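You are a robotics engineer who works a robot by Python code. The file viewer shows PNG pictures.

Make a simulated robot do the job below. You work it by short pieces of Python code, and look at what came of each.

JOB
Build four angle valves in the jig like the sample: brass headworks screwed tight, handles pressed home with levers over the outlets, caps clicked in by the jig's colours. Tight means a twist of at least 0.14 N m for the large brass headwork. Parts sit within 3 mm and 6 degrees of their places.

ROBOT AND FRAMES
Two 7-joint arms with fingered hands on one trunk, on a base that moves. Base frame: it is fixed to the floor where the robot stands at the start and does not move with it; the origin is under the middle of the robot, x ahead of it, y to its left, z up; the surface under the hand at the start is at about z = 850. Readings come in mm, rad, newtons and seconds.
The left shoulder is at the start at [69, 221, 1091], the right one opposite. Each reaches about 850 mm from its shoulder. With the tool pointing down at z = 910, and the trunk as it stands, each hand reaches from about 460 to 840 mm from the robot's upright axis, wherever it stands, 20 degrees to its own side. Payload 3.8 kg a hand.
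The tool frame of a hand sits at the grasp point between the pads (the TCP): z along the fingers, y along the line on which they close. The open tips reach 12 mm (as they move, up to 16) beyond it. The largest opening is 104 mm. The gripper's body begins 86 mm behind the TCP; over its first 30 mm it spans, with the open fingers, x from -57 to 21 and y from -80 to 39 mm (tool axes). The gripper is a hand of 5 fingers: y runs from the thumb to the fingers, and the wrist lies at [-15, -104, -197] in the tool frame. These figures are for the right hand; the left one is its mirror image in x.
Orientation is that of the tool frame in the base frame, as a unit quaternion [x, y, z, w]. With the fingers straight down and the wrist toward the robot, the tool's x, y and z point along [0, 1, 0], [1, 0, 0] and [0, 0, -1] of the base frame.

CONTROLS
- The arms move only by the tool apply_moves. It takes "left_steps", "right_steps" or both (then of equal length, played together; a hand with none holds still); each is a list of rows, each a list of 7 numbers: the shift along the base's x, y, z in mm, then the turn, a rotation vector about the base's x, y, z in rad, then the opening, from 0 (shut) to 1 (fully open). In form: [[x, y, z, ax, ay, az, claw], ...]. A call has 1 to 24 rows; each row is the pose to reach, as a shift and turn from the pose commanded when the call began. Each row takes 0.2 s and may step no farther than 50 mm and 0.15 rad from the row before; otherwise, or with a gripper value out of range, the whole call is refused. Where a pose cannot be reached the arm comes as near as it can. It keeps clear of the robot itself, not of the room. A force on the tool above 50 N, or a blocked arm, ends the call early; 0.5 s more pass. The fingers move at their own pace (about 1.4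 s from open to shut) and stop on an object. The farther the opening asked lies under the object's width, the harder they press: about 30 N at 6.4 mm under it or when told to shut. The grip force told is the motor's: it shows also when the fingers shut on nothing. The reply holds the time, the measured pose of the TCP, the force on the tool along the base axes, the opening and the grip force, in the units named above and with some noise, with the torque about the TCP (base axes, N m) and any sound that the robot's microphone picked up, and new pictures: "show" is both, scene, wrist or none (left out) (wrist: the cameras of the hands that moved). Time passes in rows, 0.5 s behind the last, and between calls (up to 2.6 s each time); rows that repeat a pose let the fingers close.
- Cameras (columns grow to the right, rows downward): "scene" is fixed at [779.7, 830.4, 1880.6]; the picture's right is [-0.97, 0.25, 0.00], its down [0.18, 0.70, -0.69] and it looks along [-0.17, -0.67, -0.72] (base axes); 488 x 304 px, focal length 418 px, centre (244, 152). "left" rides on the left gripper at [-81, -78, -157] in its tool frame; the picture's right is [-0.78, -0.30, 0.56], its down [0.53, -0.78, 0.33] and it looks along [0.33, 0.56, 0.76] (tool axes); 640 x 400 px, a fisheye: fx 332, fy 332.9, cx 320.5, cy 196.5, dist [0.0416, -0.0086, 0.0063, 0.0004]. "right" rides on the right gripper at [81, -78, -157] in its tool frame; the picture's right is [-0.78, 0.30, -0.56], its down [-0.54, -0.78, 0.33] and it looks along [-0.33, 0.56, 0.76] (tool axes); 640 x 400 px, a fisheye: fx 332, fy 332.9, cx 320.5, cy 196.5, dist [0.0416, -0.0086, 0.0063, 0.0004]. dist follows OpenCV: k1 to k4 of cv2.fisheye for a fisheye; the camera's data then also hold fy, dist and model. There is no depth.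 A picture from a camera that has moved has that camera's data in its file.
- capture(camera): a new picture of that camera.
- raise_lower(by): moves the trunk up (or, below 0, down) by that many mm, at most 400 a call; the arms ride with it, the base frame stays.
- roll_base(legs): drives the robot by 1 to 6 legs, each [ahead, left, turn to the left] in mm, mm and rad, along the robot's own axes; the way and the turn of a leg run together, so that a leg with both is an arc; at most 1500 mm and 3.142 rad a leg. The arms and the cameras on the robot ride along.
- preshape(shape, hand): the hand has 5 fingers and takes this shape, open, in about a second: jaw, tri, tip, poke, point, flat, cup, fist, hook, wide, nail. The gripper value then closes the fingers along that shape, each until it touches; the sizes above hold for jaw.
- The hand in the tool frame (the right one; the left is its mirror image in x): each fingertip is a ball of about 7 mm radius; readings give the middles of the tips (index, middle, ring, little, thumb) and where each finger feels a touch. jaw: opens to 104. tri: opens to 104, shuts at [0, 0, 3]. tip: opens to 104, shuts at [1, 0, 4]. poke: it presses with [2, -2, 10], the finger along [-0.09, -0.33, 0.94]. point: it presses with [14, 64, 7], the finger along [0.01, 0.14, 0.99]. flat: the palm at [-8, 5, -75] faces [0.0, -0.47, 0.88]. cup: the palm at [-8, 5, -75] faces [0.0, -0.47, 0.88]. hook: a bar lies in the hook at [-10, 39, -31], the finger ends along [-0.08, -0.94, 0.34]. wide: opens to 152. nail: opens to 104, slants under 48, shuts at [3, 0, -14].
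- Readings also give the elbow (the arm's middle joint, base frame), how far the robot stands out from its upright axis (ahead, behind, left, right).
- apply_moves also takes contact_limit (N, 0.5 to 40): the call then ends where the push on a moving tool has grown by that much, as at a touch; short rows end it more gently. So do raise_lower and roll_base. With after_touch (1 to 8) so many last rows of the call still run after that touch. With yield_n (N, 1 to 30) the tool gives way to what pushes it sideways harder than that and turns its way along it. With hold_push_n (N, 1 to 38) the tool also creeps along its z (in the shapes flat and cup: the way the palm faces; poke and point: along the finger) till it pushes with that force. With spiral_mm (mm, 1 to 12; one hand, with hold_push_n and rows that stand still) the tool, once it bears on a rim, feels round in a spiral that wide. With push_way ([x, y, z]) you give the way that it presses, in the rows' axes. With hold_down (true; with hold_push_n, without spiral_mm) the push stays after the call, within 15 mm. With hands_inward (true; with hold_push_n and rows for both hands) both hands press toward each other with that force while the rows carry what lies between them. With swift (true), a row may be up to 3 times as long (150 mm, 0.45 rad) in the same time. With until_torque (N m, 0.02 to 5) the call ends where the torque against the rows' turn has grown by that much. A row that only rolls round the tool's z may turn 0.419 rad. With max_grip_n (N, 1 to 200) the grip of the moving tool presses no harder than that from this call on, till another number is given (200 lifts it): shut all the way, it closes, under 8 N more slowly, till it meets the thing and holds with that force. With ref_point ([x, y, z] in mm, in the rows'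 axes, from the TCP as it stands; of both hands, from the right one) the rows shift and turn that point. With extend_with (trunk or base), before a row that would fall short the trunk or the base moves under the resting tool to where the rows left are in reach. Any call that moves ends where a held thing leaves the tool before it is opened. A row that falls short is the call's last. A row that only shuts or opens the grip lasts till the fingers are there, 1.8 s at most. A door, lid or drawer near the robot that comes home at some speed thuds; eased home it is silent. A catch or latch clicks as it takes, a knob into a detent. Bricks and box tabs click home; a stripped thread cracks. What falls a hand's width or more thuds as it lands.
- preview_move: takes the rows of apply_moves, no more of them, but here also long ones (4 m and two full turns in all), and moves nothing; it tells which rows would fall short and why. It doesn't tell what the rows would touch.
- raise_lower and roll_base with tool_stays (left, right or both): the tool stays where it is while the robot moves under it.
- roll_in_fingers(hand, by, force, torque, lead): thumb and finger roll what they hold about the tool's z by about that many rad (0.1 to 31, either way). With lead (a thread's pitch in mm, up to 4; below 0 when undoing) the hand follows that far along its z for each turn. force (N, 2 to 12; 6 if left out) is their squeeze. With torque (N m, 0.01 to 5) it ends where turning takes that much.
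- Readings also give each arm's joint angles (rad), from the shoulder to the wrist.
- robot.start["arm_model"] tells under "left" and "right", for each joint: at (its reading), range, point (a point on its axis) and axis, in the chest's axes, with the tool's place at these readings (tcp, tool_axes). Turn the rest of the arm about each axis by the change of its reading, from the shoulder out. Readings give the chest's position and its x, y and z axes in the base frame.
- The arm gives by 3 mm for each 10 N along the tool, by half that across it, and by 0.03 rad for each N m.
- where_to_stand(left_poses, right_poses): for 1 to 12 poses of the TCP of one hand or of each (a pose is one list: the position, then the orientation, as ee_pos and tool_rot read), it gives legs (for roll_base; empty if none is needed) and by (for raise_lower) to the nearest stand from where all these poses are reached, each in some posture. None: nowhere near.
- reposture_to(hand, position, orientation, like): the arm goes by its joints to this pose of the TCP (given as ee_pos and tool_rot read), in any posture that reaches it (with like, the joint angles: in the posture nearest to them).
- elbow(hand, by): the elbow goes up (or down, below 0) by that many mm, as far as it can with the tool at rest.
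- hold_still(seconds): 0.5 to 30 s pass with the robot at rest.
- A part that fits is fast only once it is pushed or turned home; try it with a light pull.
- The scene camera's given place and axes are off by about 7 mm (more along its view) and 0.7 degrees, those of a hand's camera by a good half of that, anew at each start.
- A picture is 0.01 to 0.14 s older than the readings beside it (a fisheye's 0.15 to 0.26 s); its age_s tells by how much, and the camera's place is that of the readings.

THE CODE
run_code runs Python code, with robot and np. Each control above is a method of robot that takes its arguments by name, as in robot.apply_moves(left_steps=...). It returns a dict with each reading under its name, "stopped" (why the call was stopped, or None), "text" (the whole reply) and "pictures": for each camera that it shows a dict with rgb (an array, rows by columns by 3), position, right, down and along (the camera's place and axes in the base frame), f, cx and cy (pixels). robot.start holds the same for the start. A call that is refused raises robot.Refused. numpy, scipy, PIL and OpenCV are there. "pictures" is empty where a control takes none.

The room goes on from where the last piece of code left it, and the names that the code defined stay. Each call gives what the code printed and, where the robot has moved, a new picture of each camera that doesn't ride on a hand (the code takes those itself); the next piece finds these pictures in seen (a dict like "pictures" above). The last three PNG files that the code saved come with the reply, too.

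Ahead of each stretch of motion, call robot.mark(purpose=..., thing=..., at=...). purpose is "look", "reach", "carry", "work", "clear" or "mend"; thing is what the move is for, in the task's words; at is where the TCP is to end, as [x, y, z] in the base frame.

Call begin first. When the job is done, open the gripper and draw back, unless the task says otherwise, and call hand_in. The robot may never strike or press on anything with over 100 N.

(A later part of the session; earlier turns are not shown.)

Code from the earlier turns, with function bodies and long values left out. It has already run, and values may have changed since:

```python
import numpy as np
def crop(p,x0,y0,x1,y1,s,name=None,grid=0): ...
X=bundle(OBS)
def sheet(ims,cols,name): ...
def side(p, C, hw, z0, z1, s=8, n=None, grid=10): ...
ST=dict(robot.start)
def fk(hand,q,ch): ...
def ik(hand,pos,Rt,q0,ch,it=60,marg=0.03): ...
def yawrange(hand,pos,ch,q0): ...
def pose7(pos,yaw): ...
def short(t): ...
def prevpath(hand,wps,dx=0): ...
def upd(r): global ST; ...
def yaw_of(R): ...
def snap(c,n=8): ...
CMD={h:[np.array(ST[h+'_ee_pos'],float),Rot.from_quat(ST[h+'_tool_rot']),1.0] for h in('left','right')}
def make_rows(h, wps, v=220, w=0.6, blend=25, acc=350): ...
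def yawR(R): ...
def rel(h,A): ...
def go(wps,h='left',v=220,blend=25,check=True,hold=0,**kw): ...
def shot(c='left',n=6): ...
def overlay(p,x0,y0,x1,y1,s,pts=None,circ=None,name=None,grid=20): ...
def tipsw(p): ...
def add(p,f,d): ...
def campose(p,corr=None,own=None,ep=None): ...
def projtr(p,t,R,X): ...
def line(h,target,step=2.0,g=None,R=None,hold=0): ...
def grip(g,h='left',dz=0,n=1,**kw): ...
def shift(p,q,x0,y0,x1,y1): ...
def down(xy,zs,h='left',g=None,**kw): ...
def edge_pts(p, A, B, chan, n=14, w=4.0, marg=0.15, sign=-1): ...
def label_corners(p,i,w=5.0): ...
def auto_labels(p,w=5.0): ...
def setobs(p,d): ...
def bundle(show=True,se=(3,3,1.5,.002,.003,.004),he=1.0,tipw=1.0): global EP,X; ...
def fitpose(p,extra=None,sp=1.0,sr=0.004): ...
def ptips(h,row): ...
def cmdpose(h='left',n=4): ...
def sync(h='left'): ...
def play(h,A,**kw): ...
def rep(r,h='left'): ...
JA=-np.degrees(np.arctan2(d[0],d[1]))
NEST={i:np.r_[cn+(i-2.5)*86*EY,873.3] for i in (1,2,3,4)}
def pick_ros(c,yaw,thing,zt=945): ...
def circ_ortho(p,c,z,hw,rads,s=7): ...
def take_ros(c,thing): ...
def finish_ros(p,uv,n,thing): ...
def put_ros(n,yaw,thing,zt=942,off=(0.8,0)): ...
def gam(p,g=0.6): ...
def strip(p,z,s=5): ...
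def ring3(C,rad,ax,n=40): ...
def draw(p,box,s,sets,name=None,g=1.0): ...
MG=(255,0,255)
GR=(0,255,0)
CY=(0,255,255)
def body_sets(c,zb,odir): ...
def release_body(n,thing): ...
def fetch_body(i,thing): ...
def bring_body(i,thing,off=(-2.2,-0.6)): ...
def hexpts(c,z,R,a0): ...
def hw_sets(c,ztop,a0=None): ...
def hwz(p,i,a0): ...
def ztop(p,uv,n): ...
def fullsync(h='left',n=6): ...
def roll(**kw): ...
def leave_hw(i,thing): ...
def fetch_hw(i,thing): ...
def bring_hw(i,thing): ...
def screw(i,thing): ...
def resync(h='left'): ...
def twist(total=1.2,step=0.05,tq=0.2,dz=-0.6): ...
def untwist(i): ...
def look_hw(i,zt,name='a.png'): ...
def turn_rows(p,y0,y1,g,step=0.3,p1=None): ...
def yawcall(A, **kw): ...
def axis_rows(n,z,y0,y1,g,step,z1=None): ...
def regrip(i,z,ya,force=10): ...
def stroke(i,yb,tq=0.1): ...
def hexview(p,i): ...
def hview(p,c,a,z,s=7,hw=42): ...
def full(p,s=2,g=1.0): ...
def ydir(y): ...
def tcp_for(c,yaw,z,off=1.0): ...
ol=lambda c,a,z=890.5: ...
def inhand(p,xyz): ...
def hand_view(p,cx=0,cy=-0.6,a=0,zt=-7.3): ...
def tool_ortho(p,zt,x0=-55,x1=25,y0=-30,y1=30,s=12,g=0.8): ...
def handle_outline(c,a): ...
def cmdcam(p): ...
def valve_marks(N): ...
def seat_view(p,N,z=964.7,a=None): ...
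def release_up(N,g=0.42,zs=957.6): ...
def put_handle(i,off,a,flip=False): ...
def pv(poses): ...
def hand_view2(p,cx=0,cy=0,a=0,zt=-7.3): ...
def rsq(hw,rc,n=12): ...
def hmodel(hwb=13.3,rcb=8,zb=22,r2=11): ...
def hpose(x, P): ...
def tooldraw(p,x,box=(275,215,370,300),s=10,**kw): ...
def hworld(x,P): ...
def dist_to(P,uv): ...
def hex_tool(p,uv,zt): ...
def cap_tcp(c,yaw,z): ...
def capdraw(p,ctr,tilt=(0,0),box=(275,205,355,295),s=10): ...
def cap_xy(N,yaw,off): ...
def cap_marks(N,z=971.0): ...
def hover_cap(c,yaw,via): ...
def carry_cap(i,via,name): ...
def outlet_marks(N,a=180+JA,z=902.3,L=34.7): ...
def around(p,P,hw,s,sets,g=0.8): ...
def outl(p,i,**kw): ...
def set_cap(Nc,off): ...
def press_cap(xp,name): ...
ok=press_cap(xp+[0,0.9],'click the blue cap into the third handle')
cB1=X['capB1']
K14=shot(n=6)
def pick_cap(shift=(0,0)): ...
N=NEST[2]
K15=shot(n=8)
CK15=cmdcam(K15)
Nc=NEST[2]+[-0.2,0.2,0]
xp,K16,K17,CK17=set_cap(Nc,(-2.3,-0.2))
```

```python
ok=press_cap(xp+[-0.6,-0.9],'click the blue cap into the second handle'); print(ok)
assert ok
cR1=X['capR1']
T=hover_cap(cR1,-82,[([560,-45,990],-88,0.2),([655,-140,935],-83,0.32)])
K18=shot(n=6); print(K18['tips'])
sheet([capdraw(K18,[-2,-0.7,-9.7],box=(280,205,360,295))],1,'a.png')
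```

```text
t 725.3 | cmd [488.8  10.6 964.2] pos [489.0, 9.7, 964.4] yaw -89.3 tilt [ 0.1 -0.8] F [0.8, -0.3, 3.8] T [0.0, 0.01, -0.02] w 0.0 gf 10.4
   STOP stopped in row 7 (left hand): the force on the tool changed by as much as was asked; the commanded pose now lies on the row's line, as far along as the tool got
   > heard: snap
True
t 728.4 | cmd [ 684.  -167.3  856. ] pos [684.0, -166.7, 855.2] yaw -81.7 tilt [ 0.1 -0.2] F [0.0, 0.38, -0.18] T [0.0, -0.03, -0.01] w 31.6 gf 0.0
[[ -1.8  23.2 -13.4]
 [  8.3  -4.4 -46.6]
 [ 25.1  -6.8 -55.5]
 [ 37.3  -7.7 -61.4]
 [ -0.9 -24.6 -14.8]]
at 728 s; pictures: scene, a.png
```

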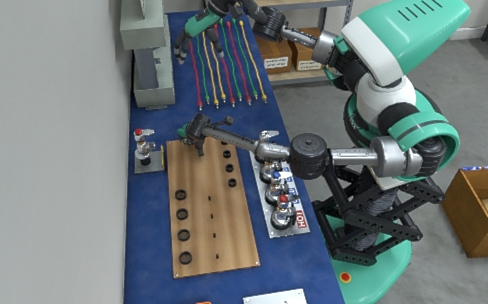

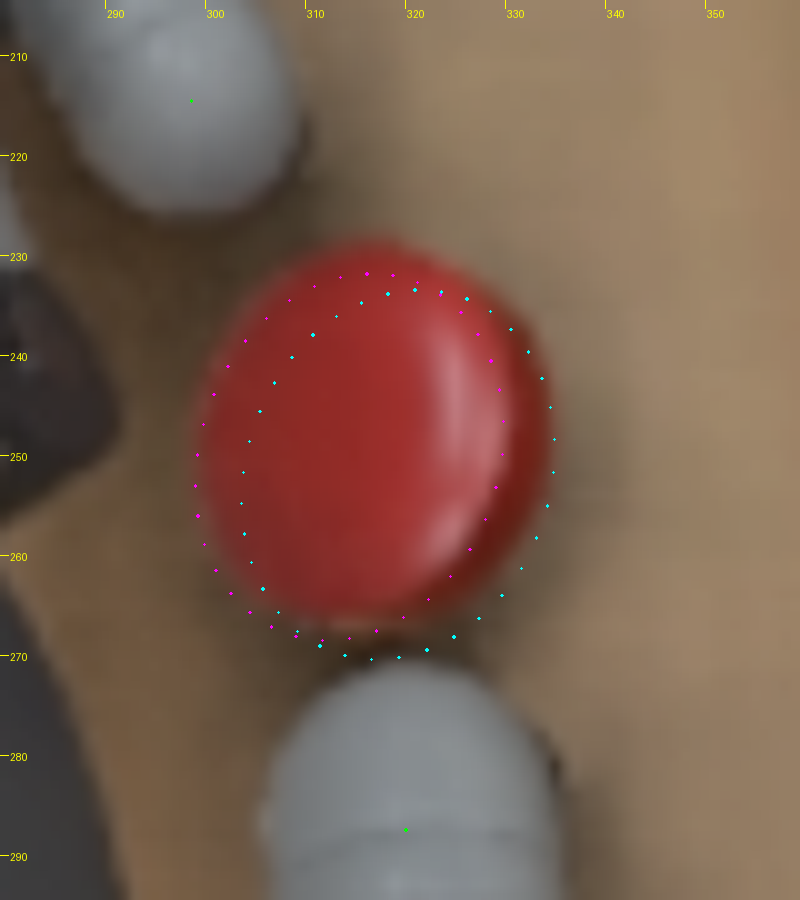

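```python
pick_cap((-0.8,0.9))
N=NEST[1]
xy=carry_cap(1,[([650,-152,935],-85,None),([545,-102,992],-90,None)],'red cap onto the right valve')
K19=shot(n=8); CK19=cmdcam(K19); print(K19['tips'])
sheet([capdraw(K19,[-2,-0.3,-14.5]),seat_view(CK19,N,964.7)],2,'a.png')
```

```text
t 729.3 | cmd [ 683.4 -168.   852.6] pos [683.2, -167.0, 851.6] yaw -81.7 tilt [ 0.1 -0.2] F [0.24, -0.13, -0.01] T [0.01, 0.0, 0.02] w 31.6 gf 0.1
t 731.9 | cmd [ 683.7 -167.9  850.2] pos [683.1, -168.4, 852.0] yaw -81.7 tilt [ 0.1 -0.3] F [0.09, 0.86, 3.53] T [-0.02, -0.02, 0.01] w 16.0 gf 5.3
   > left_touch: [[-5.0, 10.6, -12.4], -, -, -, [-1.8, -11.6, -15.1]]
t 733.1 | cmd [ 683.7 -167.9  881. ] pos [683.4, -167.2, 879.5] yaw -81.7 tilt [ 0.2 -0.2] F [0.4, 0.0, -0.8] T [0.01, -0.02, -0.01] w 15.7 gf 5.2
   > left_touch: [[-3.2, 10.5, -12.5], -, -, -, [-1.7, -10.3, -14.8]]
t 735.7 | cmd [481.9 -73.4 970. ] pos [481.8, -74.1, 970.2] yaw -89.7 tilt [ 0.  -0.2] F [0.05, 0.13, 0.19] T [-0.01, -0.04, 0.0] w 16.5 gf 4.9
   > left_touch: [[-3.2, 9.9, -14.4], -, -, -, [-1.9, -12.3, -15.1]]
[[ -2.6  15.7 -14.6]
 [  8.   -2.3 -56.9]
 [ 24.9  -6.  -63. ]
 [ 36.8  -6.  -69.3]
 [ -2.9 -17.  -14.6]]
at 736 s; pictures: scene, a.png
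```

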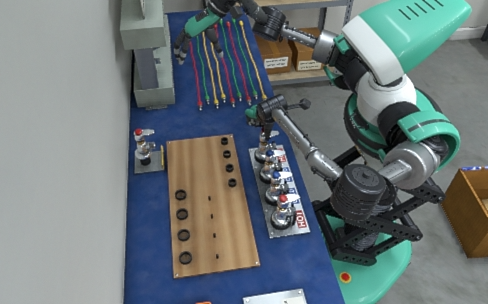

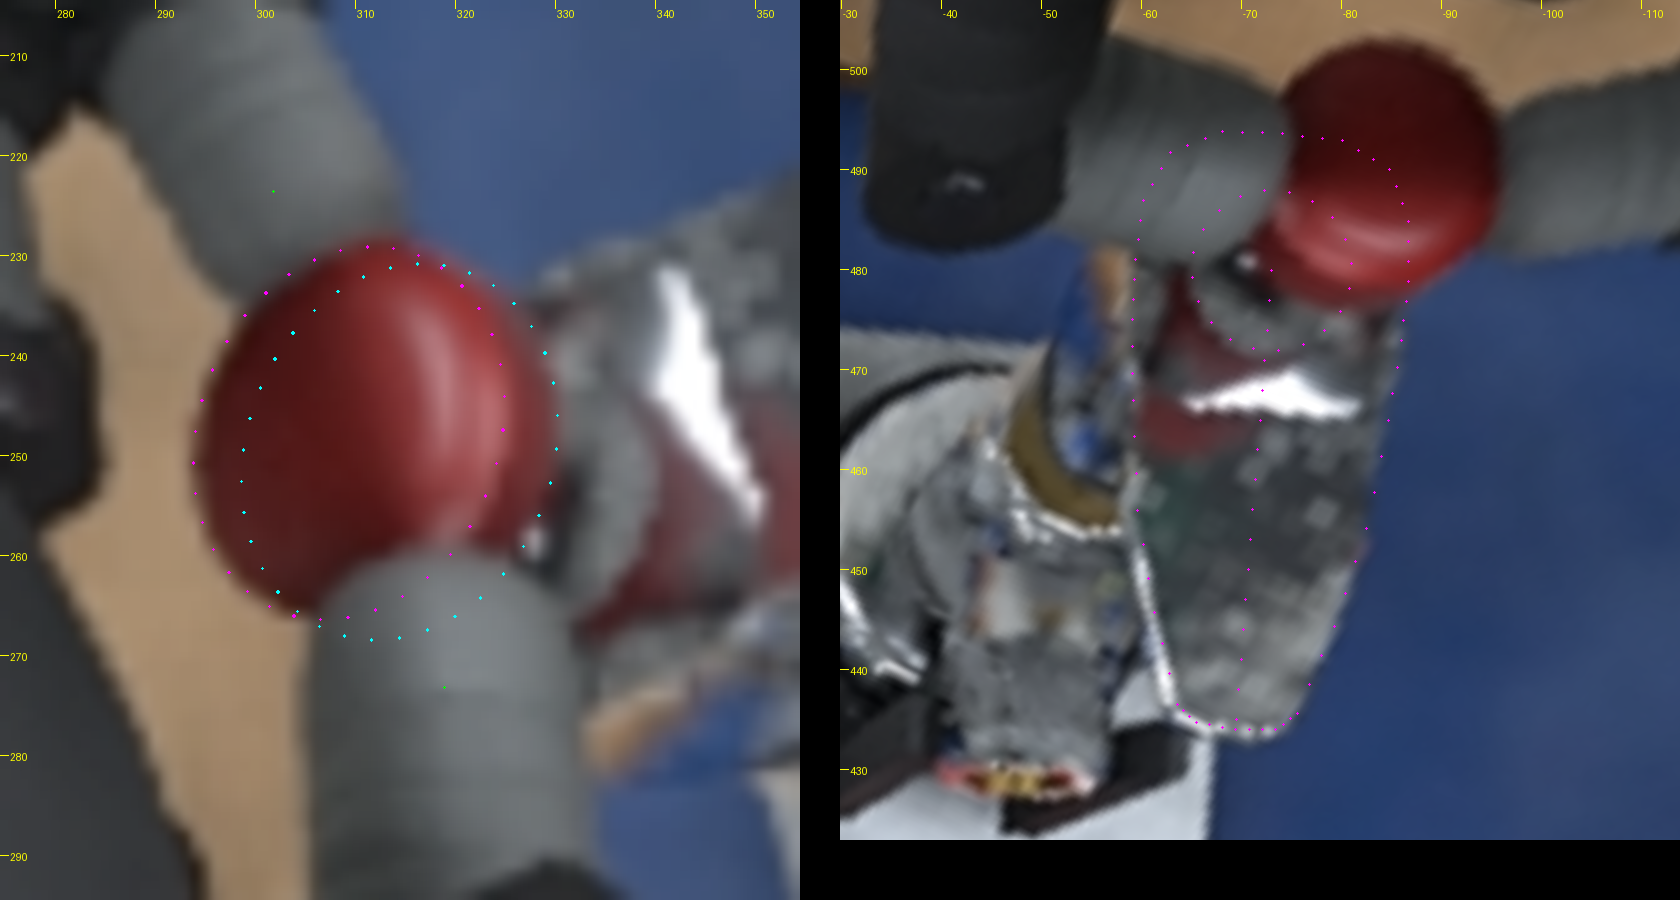

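```python
Nc=NEST[1]+[-0.7,0.2,0]
xp,K20,K21,CK21=set_cap(Nc,(-2.1,-0.3))
sheet([capdraw(K20,[-2.1,-0.3,-13]),draw(CK21,(285,205,365,295),10,cap_marks(Nc,972.5),g=0.8)],2,'a.png')
```

```text
t 737.6 | cmd [481.1 -72.9 958.7] pos [480.8, -73.6, 957.7] yaw -89.7 tilt [ 0.  -0.2] F [0.6, -1.0, 0.7] T [0.01, 0.02, -0.02] w 17.1 gf 5.3
   STOP stopped in row 7 (left hand): the force on the tool changed by as much as was asked; the commanded pose now lies on the row's line, as far along as the tool got
   > left_touch: [[-3.3, 9.8, -13.3], -, -, -, [-2.9, -11.9, -13.7]]
t 739.1 | cmd [481.1 -72.9 958.7] pos [481.0, -73.7, 957.6] yaw -89.7 tilt [ 0.  -0.2] F [-0.01, 0.07, 0.88] T [0.01, -0.02, 0.02] w 31.8 gf 0.0
t 741.7 | cmd [482.2 -74.5 972. ] pos [482.4, -75.3, 971.4] yaw -89.7 tilt [ 0.  -0.2] F [-1.0, 0.3, -0.3] T [0.03, 0.01, 0.0] w 0.0 gf 8.9
at 742 s; pictures: scene, a.png
```

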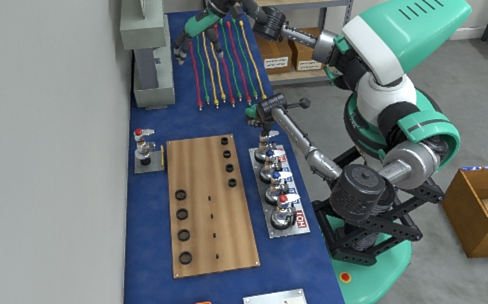

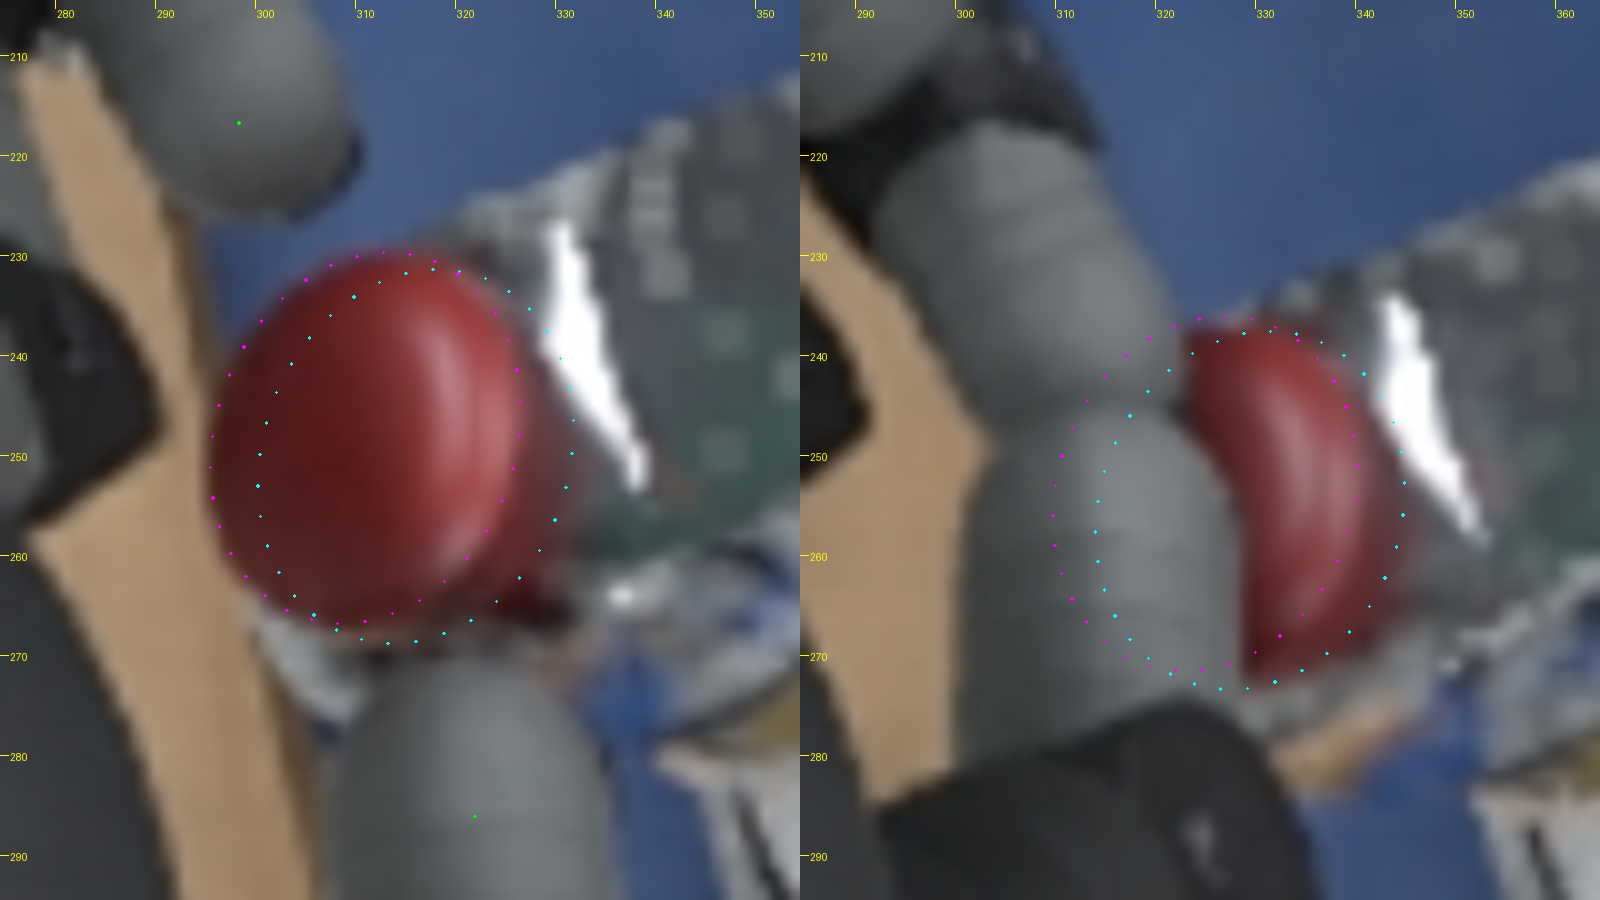

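```python
ok=press_cap(xp,'click the red cap into the right handle'); print(ok)
assert ok
robot.mark(purpose='clear',thing='the four finished valves',at=[550.0,240.0,1075.0])
p=CMD['left'][0]
r=go([(np.r_[p[:2],1005],None,0.05),([505,20,1055],-90,0.4),([550,240,1075],-90,1.0)],v=220,blend=20,hold=2)
F1=shot(n=12); setobs(F1,auto_labels(F1)); fitpose(F1)
FS=snap('scene',16); FR=snap('right',12)
full(F1).save('a.png'); full(FR).save('b.png'); crop(FS,230,110,330,250,8,'c.png',10)
```

```text
t 744.0 | cmd [482.3 -74.7 964. ] pos [481.0, -75.8, 964.3] yaw -89.7 tilt [ 0.  -0.2] F [0.6, -0.6, 2.2] T [-0.01, 0.03, -0.01] w 0.0 gf 9.7
   STOP stopped in row 7 (left hand): the force on the tool changed by as much as was asked; the commanded pose now lies on the row's line, as far along as the tool got
   > heard: snap
True
t 747.1 | cmd [ 550.  240. 1075.] pos [550.7, 239.6, 1073.7] yaw -89.7 tilt [ 0.  -0.2] F [0.19, 0.24, 0.41] T [-0.01, -0.02, 0.01] w 97.6 gf 0.0
fitpose n 12 [-0.01  0.57  0.26] [-0.03 -0.02 -0.16] rms 1.31
at 747 s; pictures: scene, a.png, b.png, c.png
```

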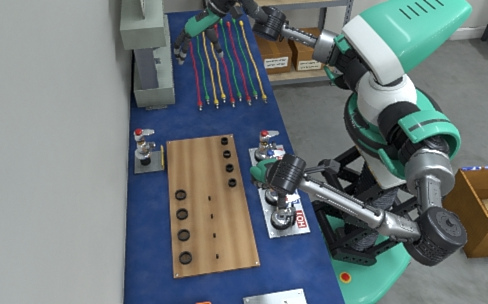

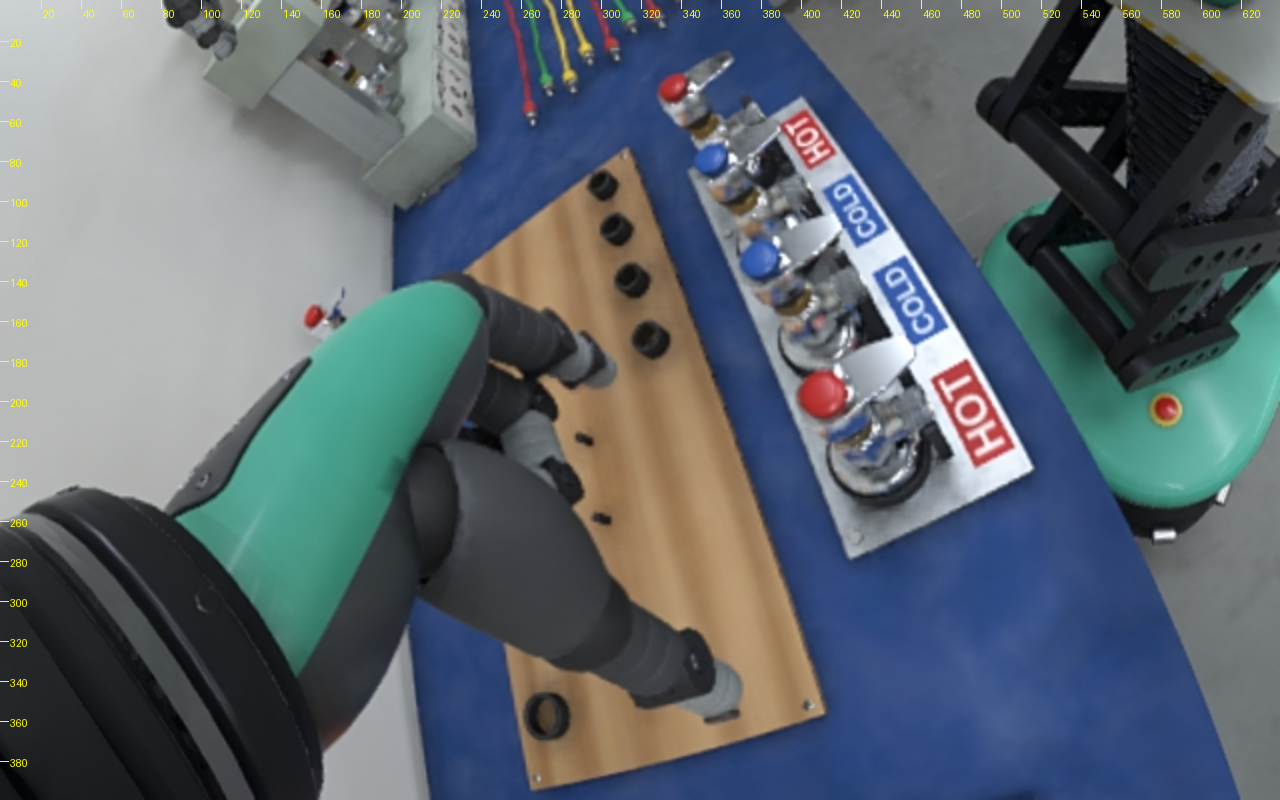

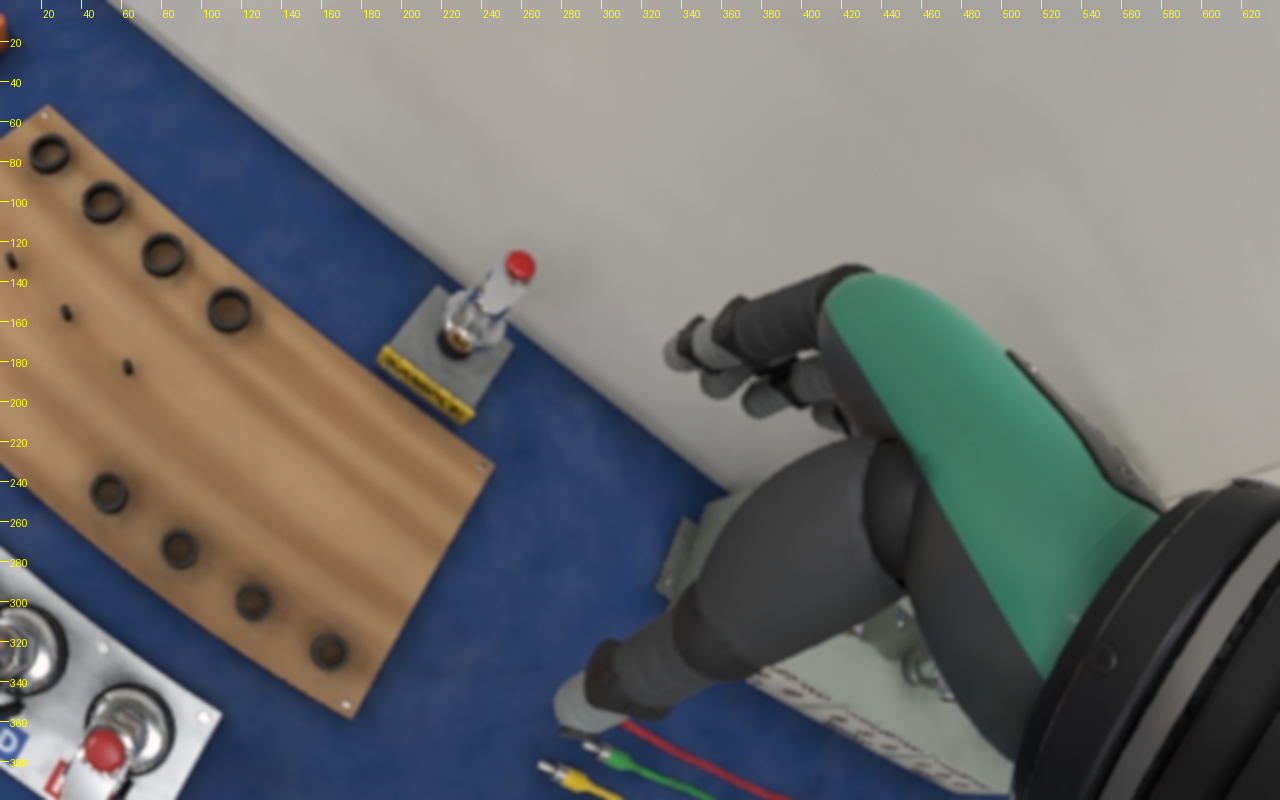

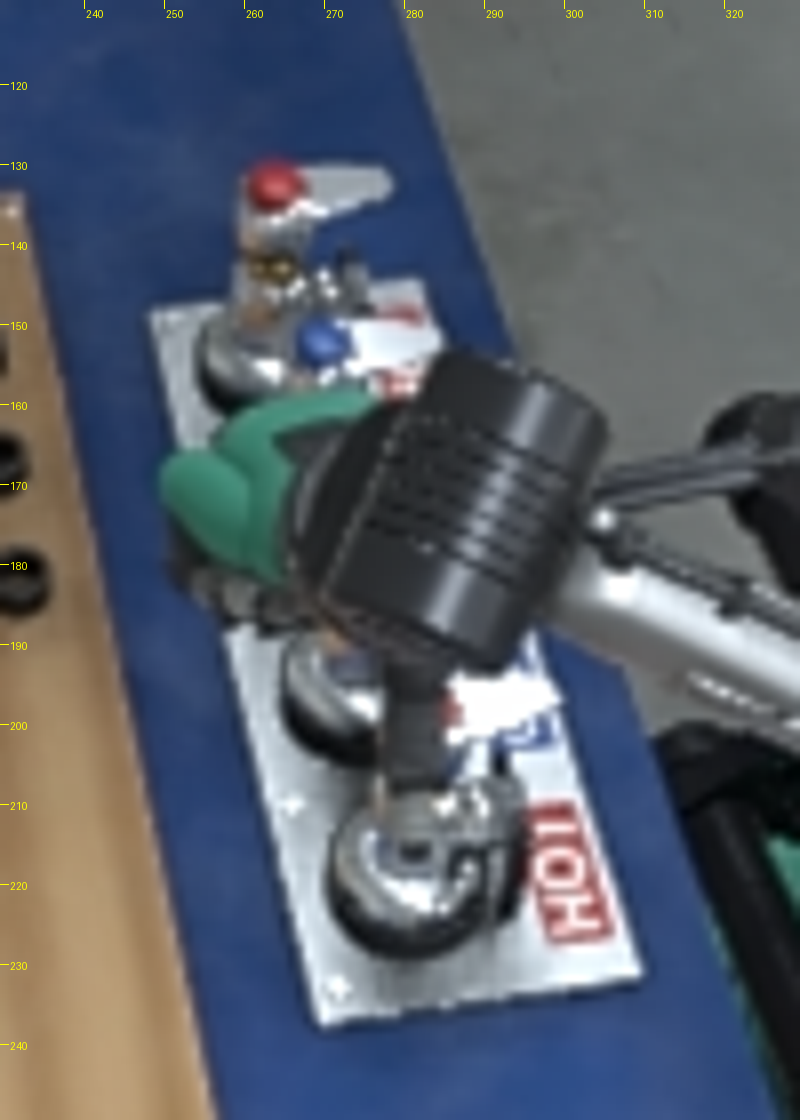

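```python
ims=[]
for i in (1,2,3,4):
    N=NEST[i]; o=handle_outline(N,180+JA)
    sets=[(np.c_[o,np.full(len(o),964.7)],MG),(ring3([N[0],N[1],971],10.7,[0,0,1],24),CY),(ring3([N[0],N[1],932.5],12.5,[0,0,1],24),GR)]+outlet_marks(N,z=903.4,L=39)[:1]
    ims.append(around(F1,np.array([N[0]-15,N[1],935]),45,8,sets))
sheet(ims,2,'a.png')
sheet([hview(F1,NEST[i],180+JA,964.7,s=6,hw=40) for i in (1,2,3,4)]+[side(F1,NEST[i],40,865,985,4) for i in (1,2,3,4)],4,'b.png')
```

```text
at 747 s; pictures: a.png, b.png
```

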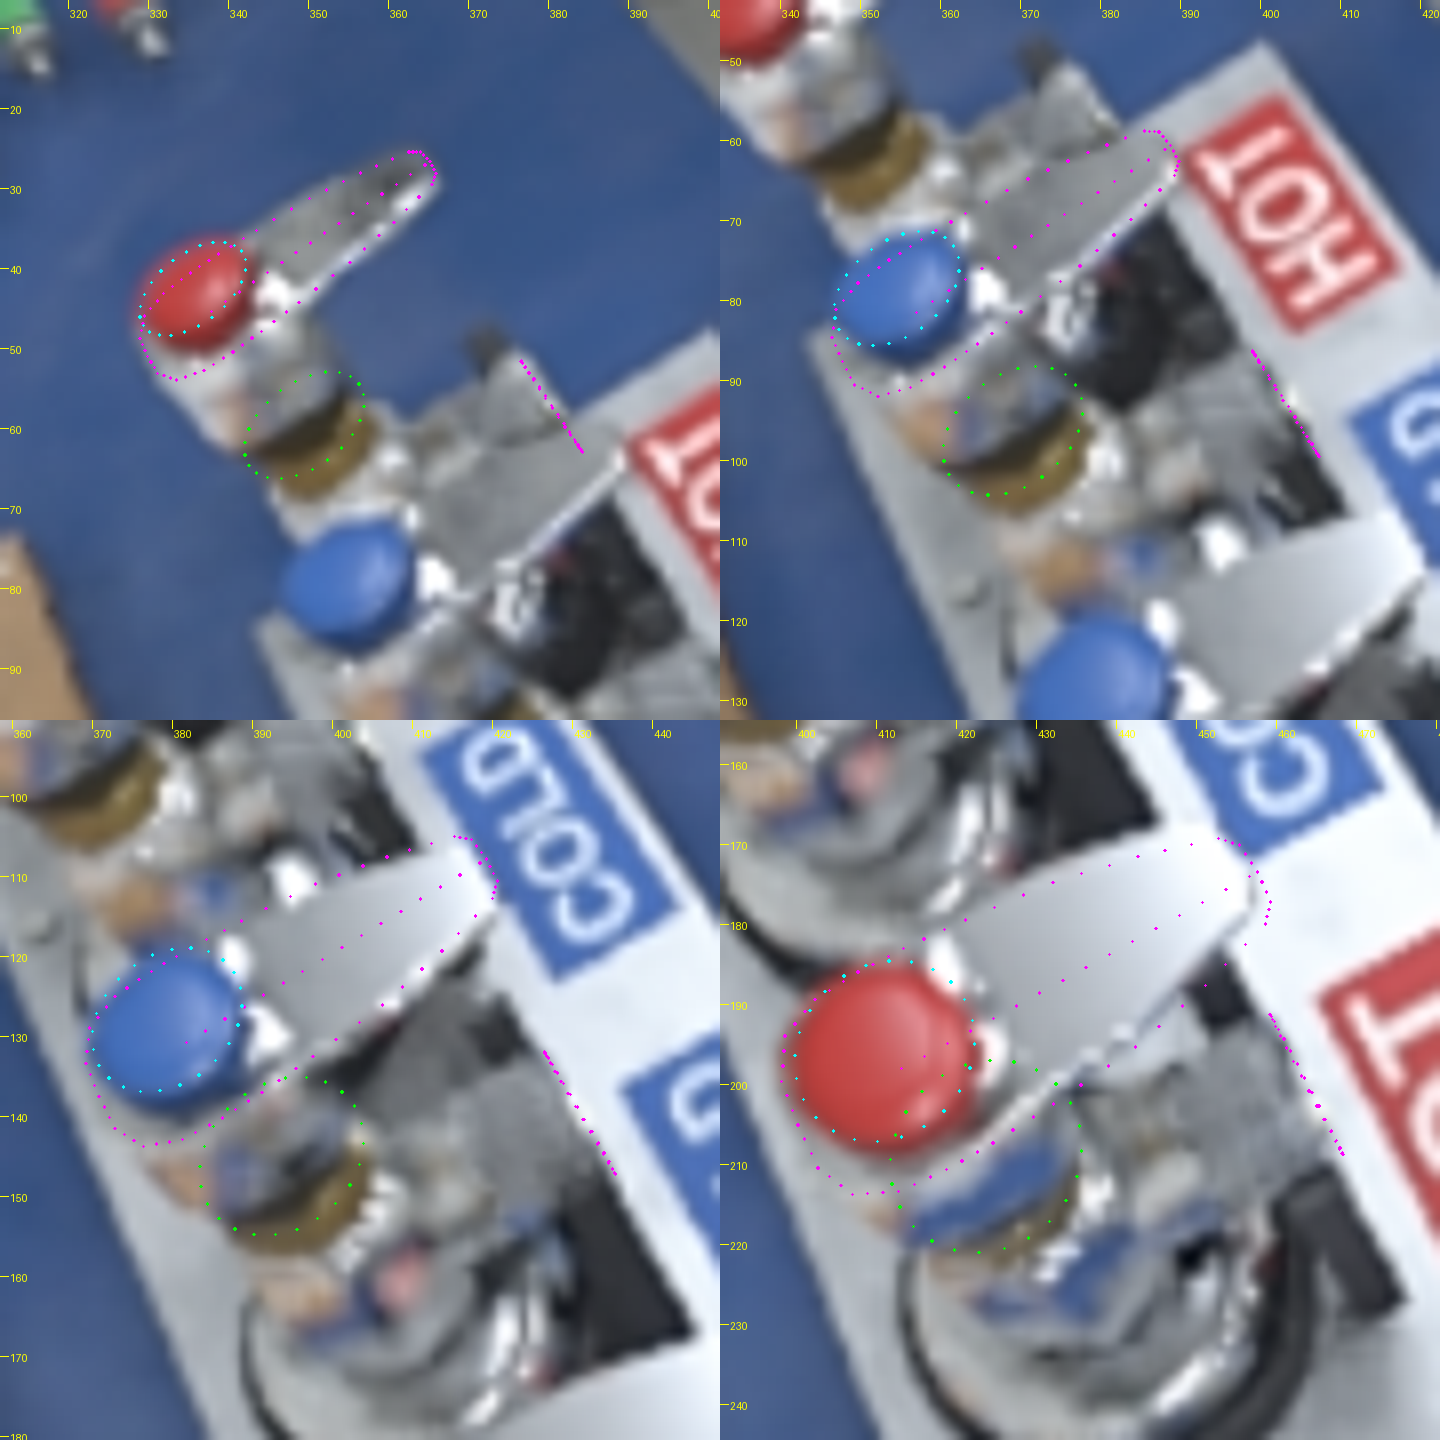

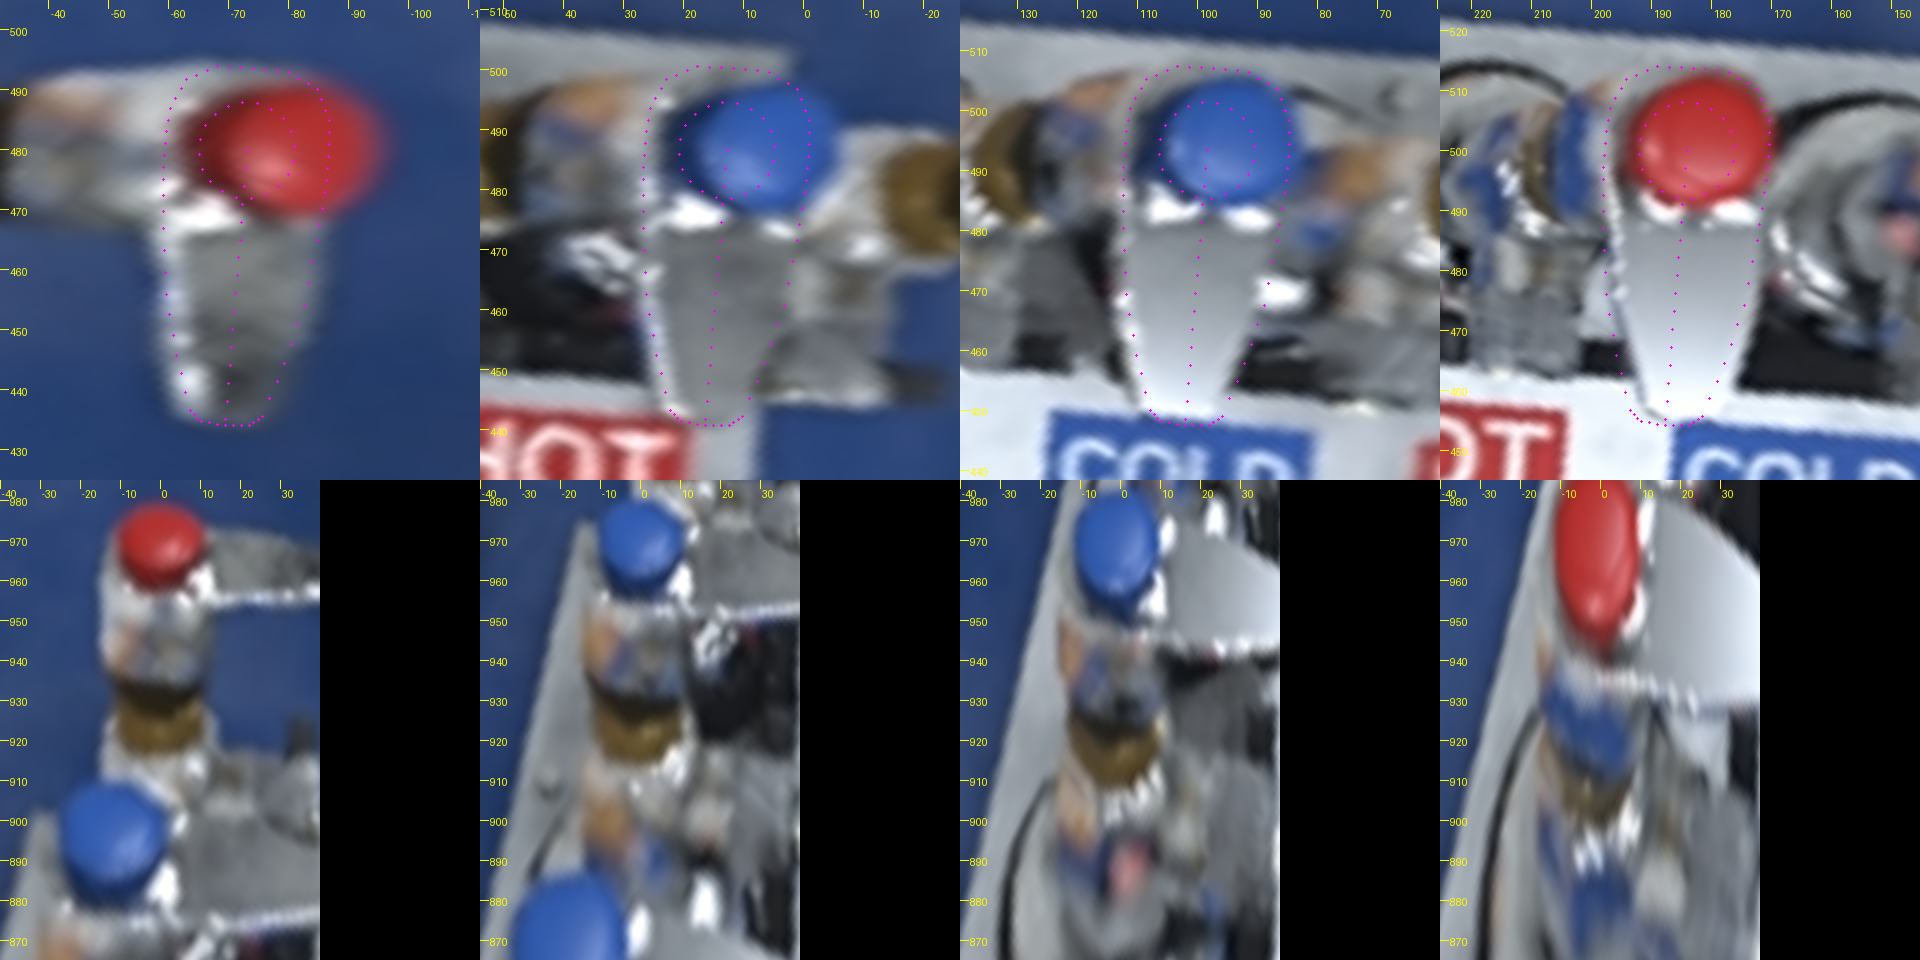

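Request:
hand_in()

```text
Handed in.
```

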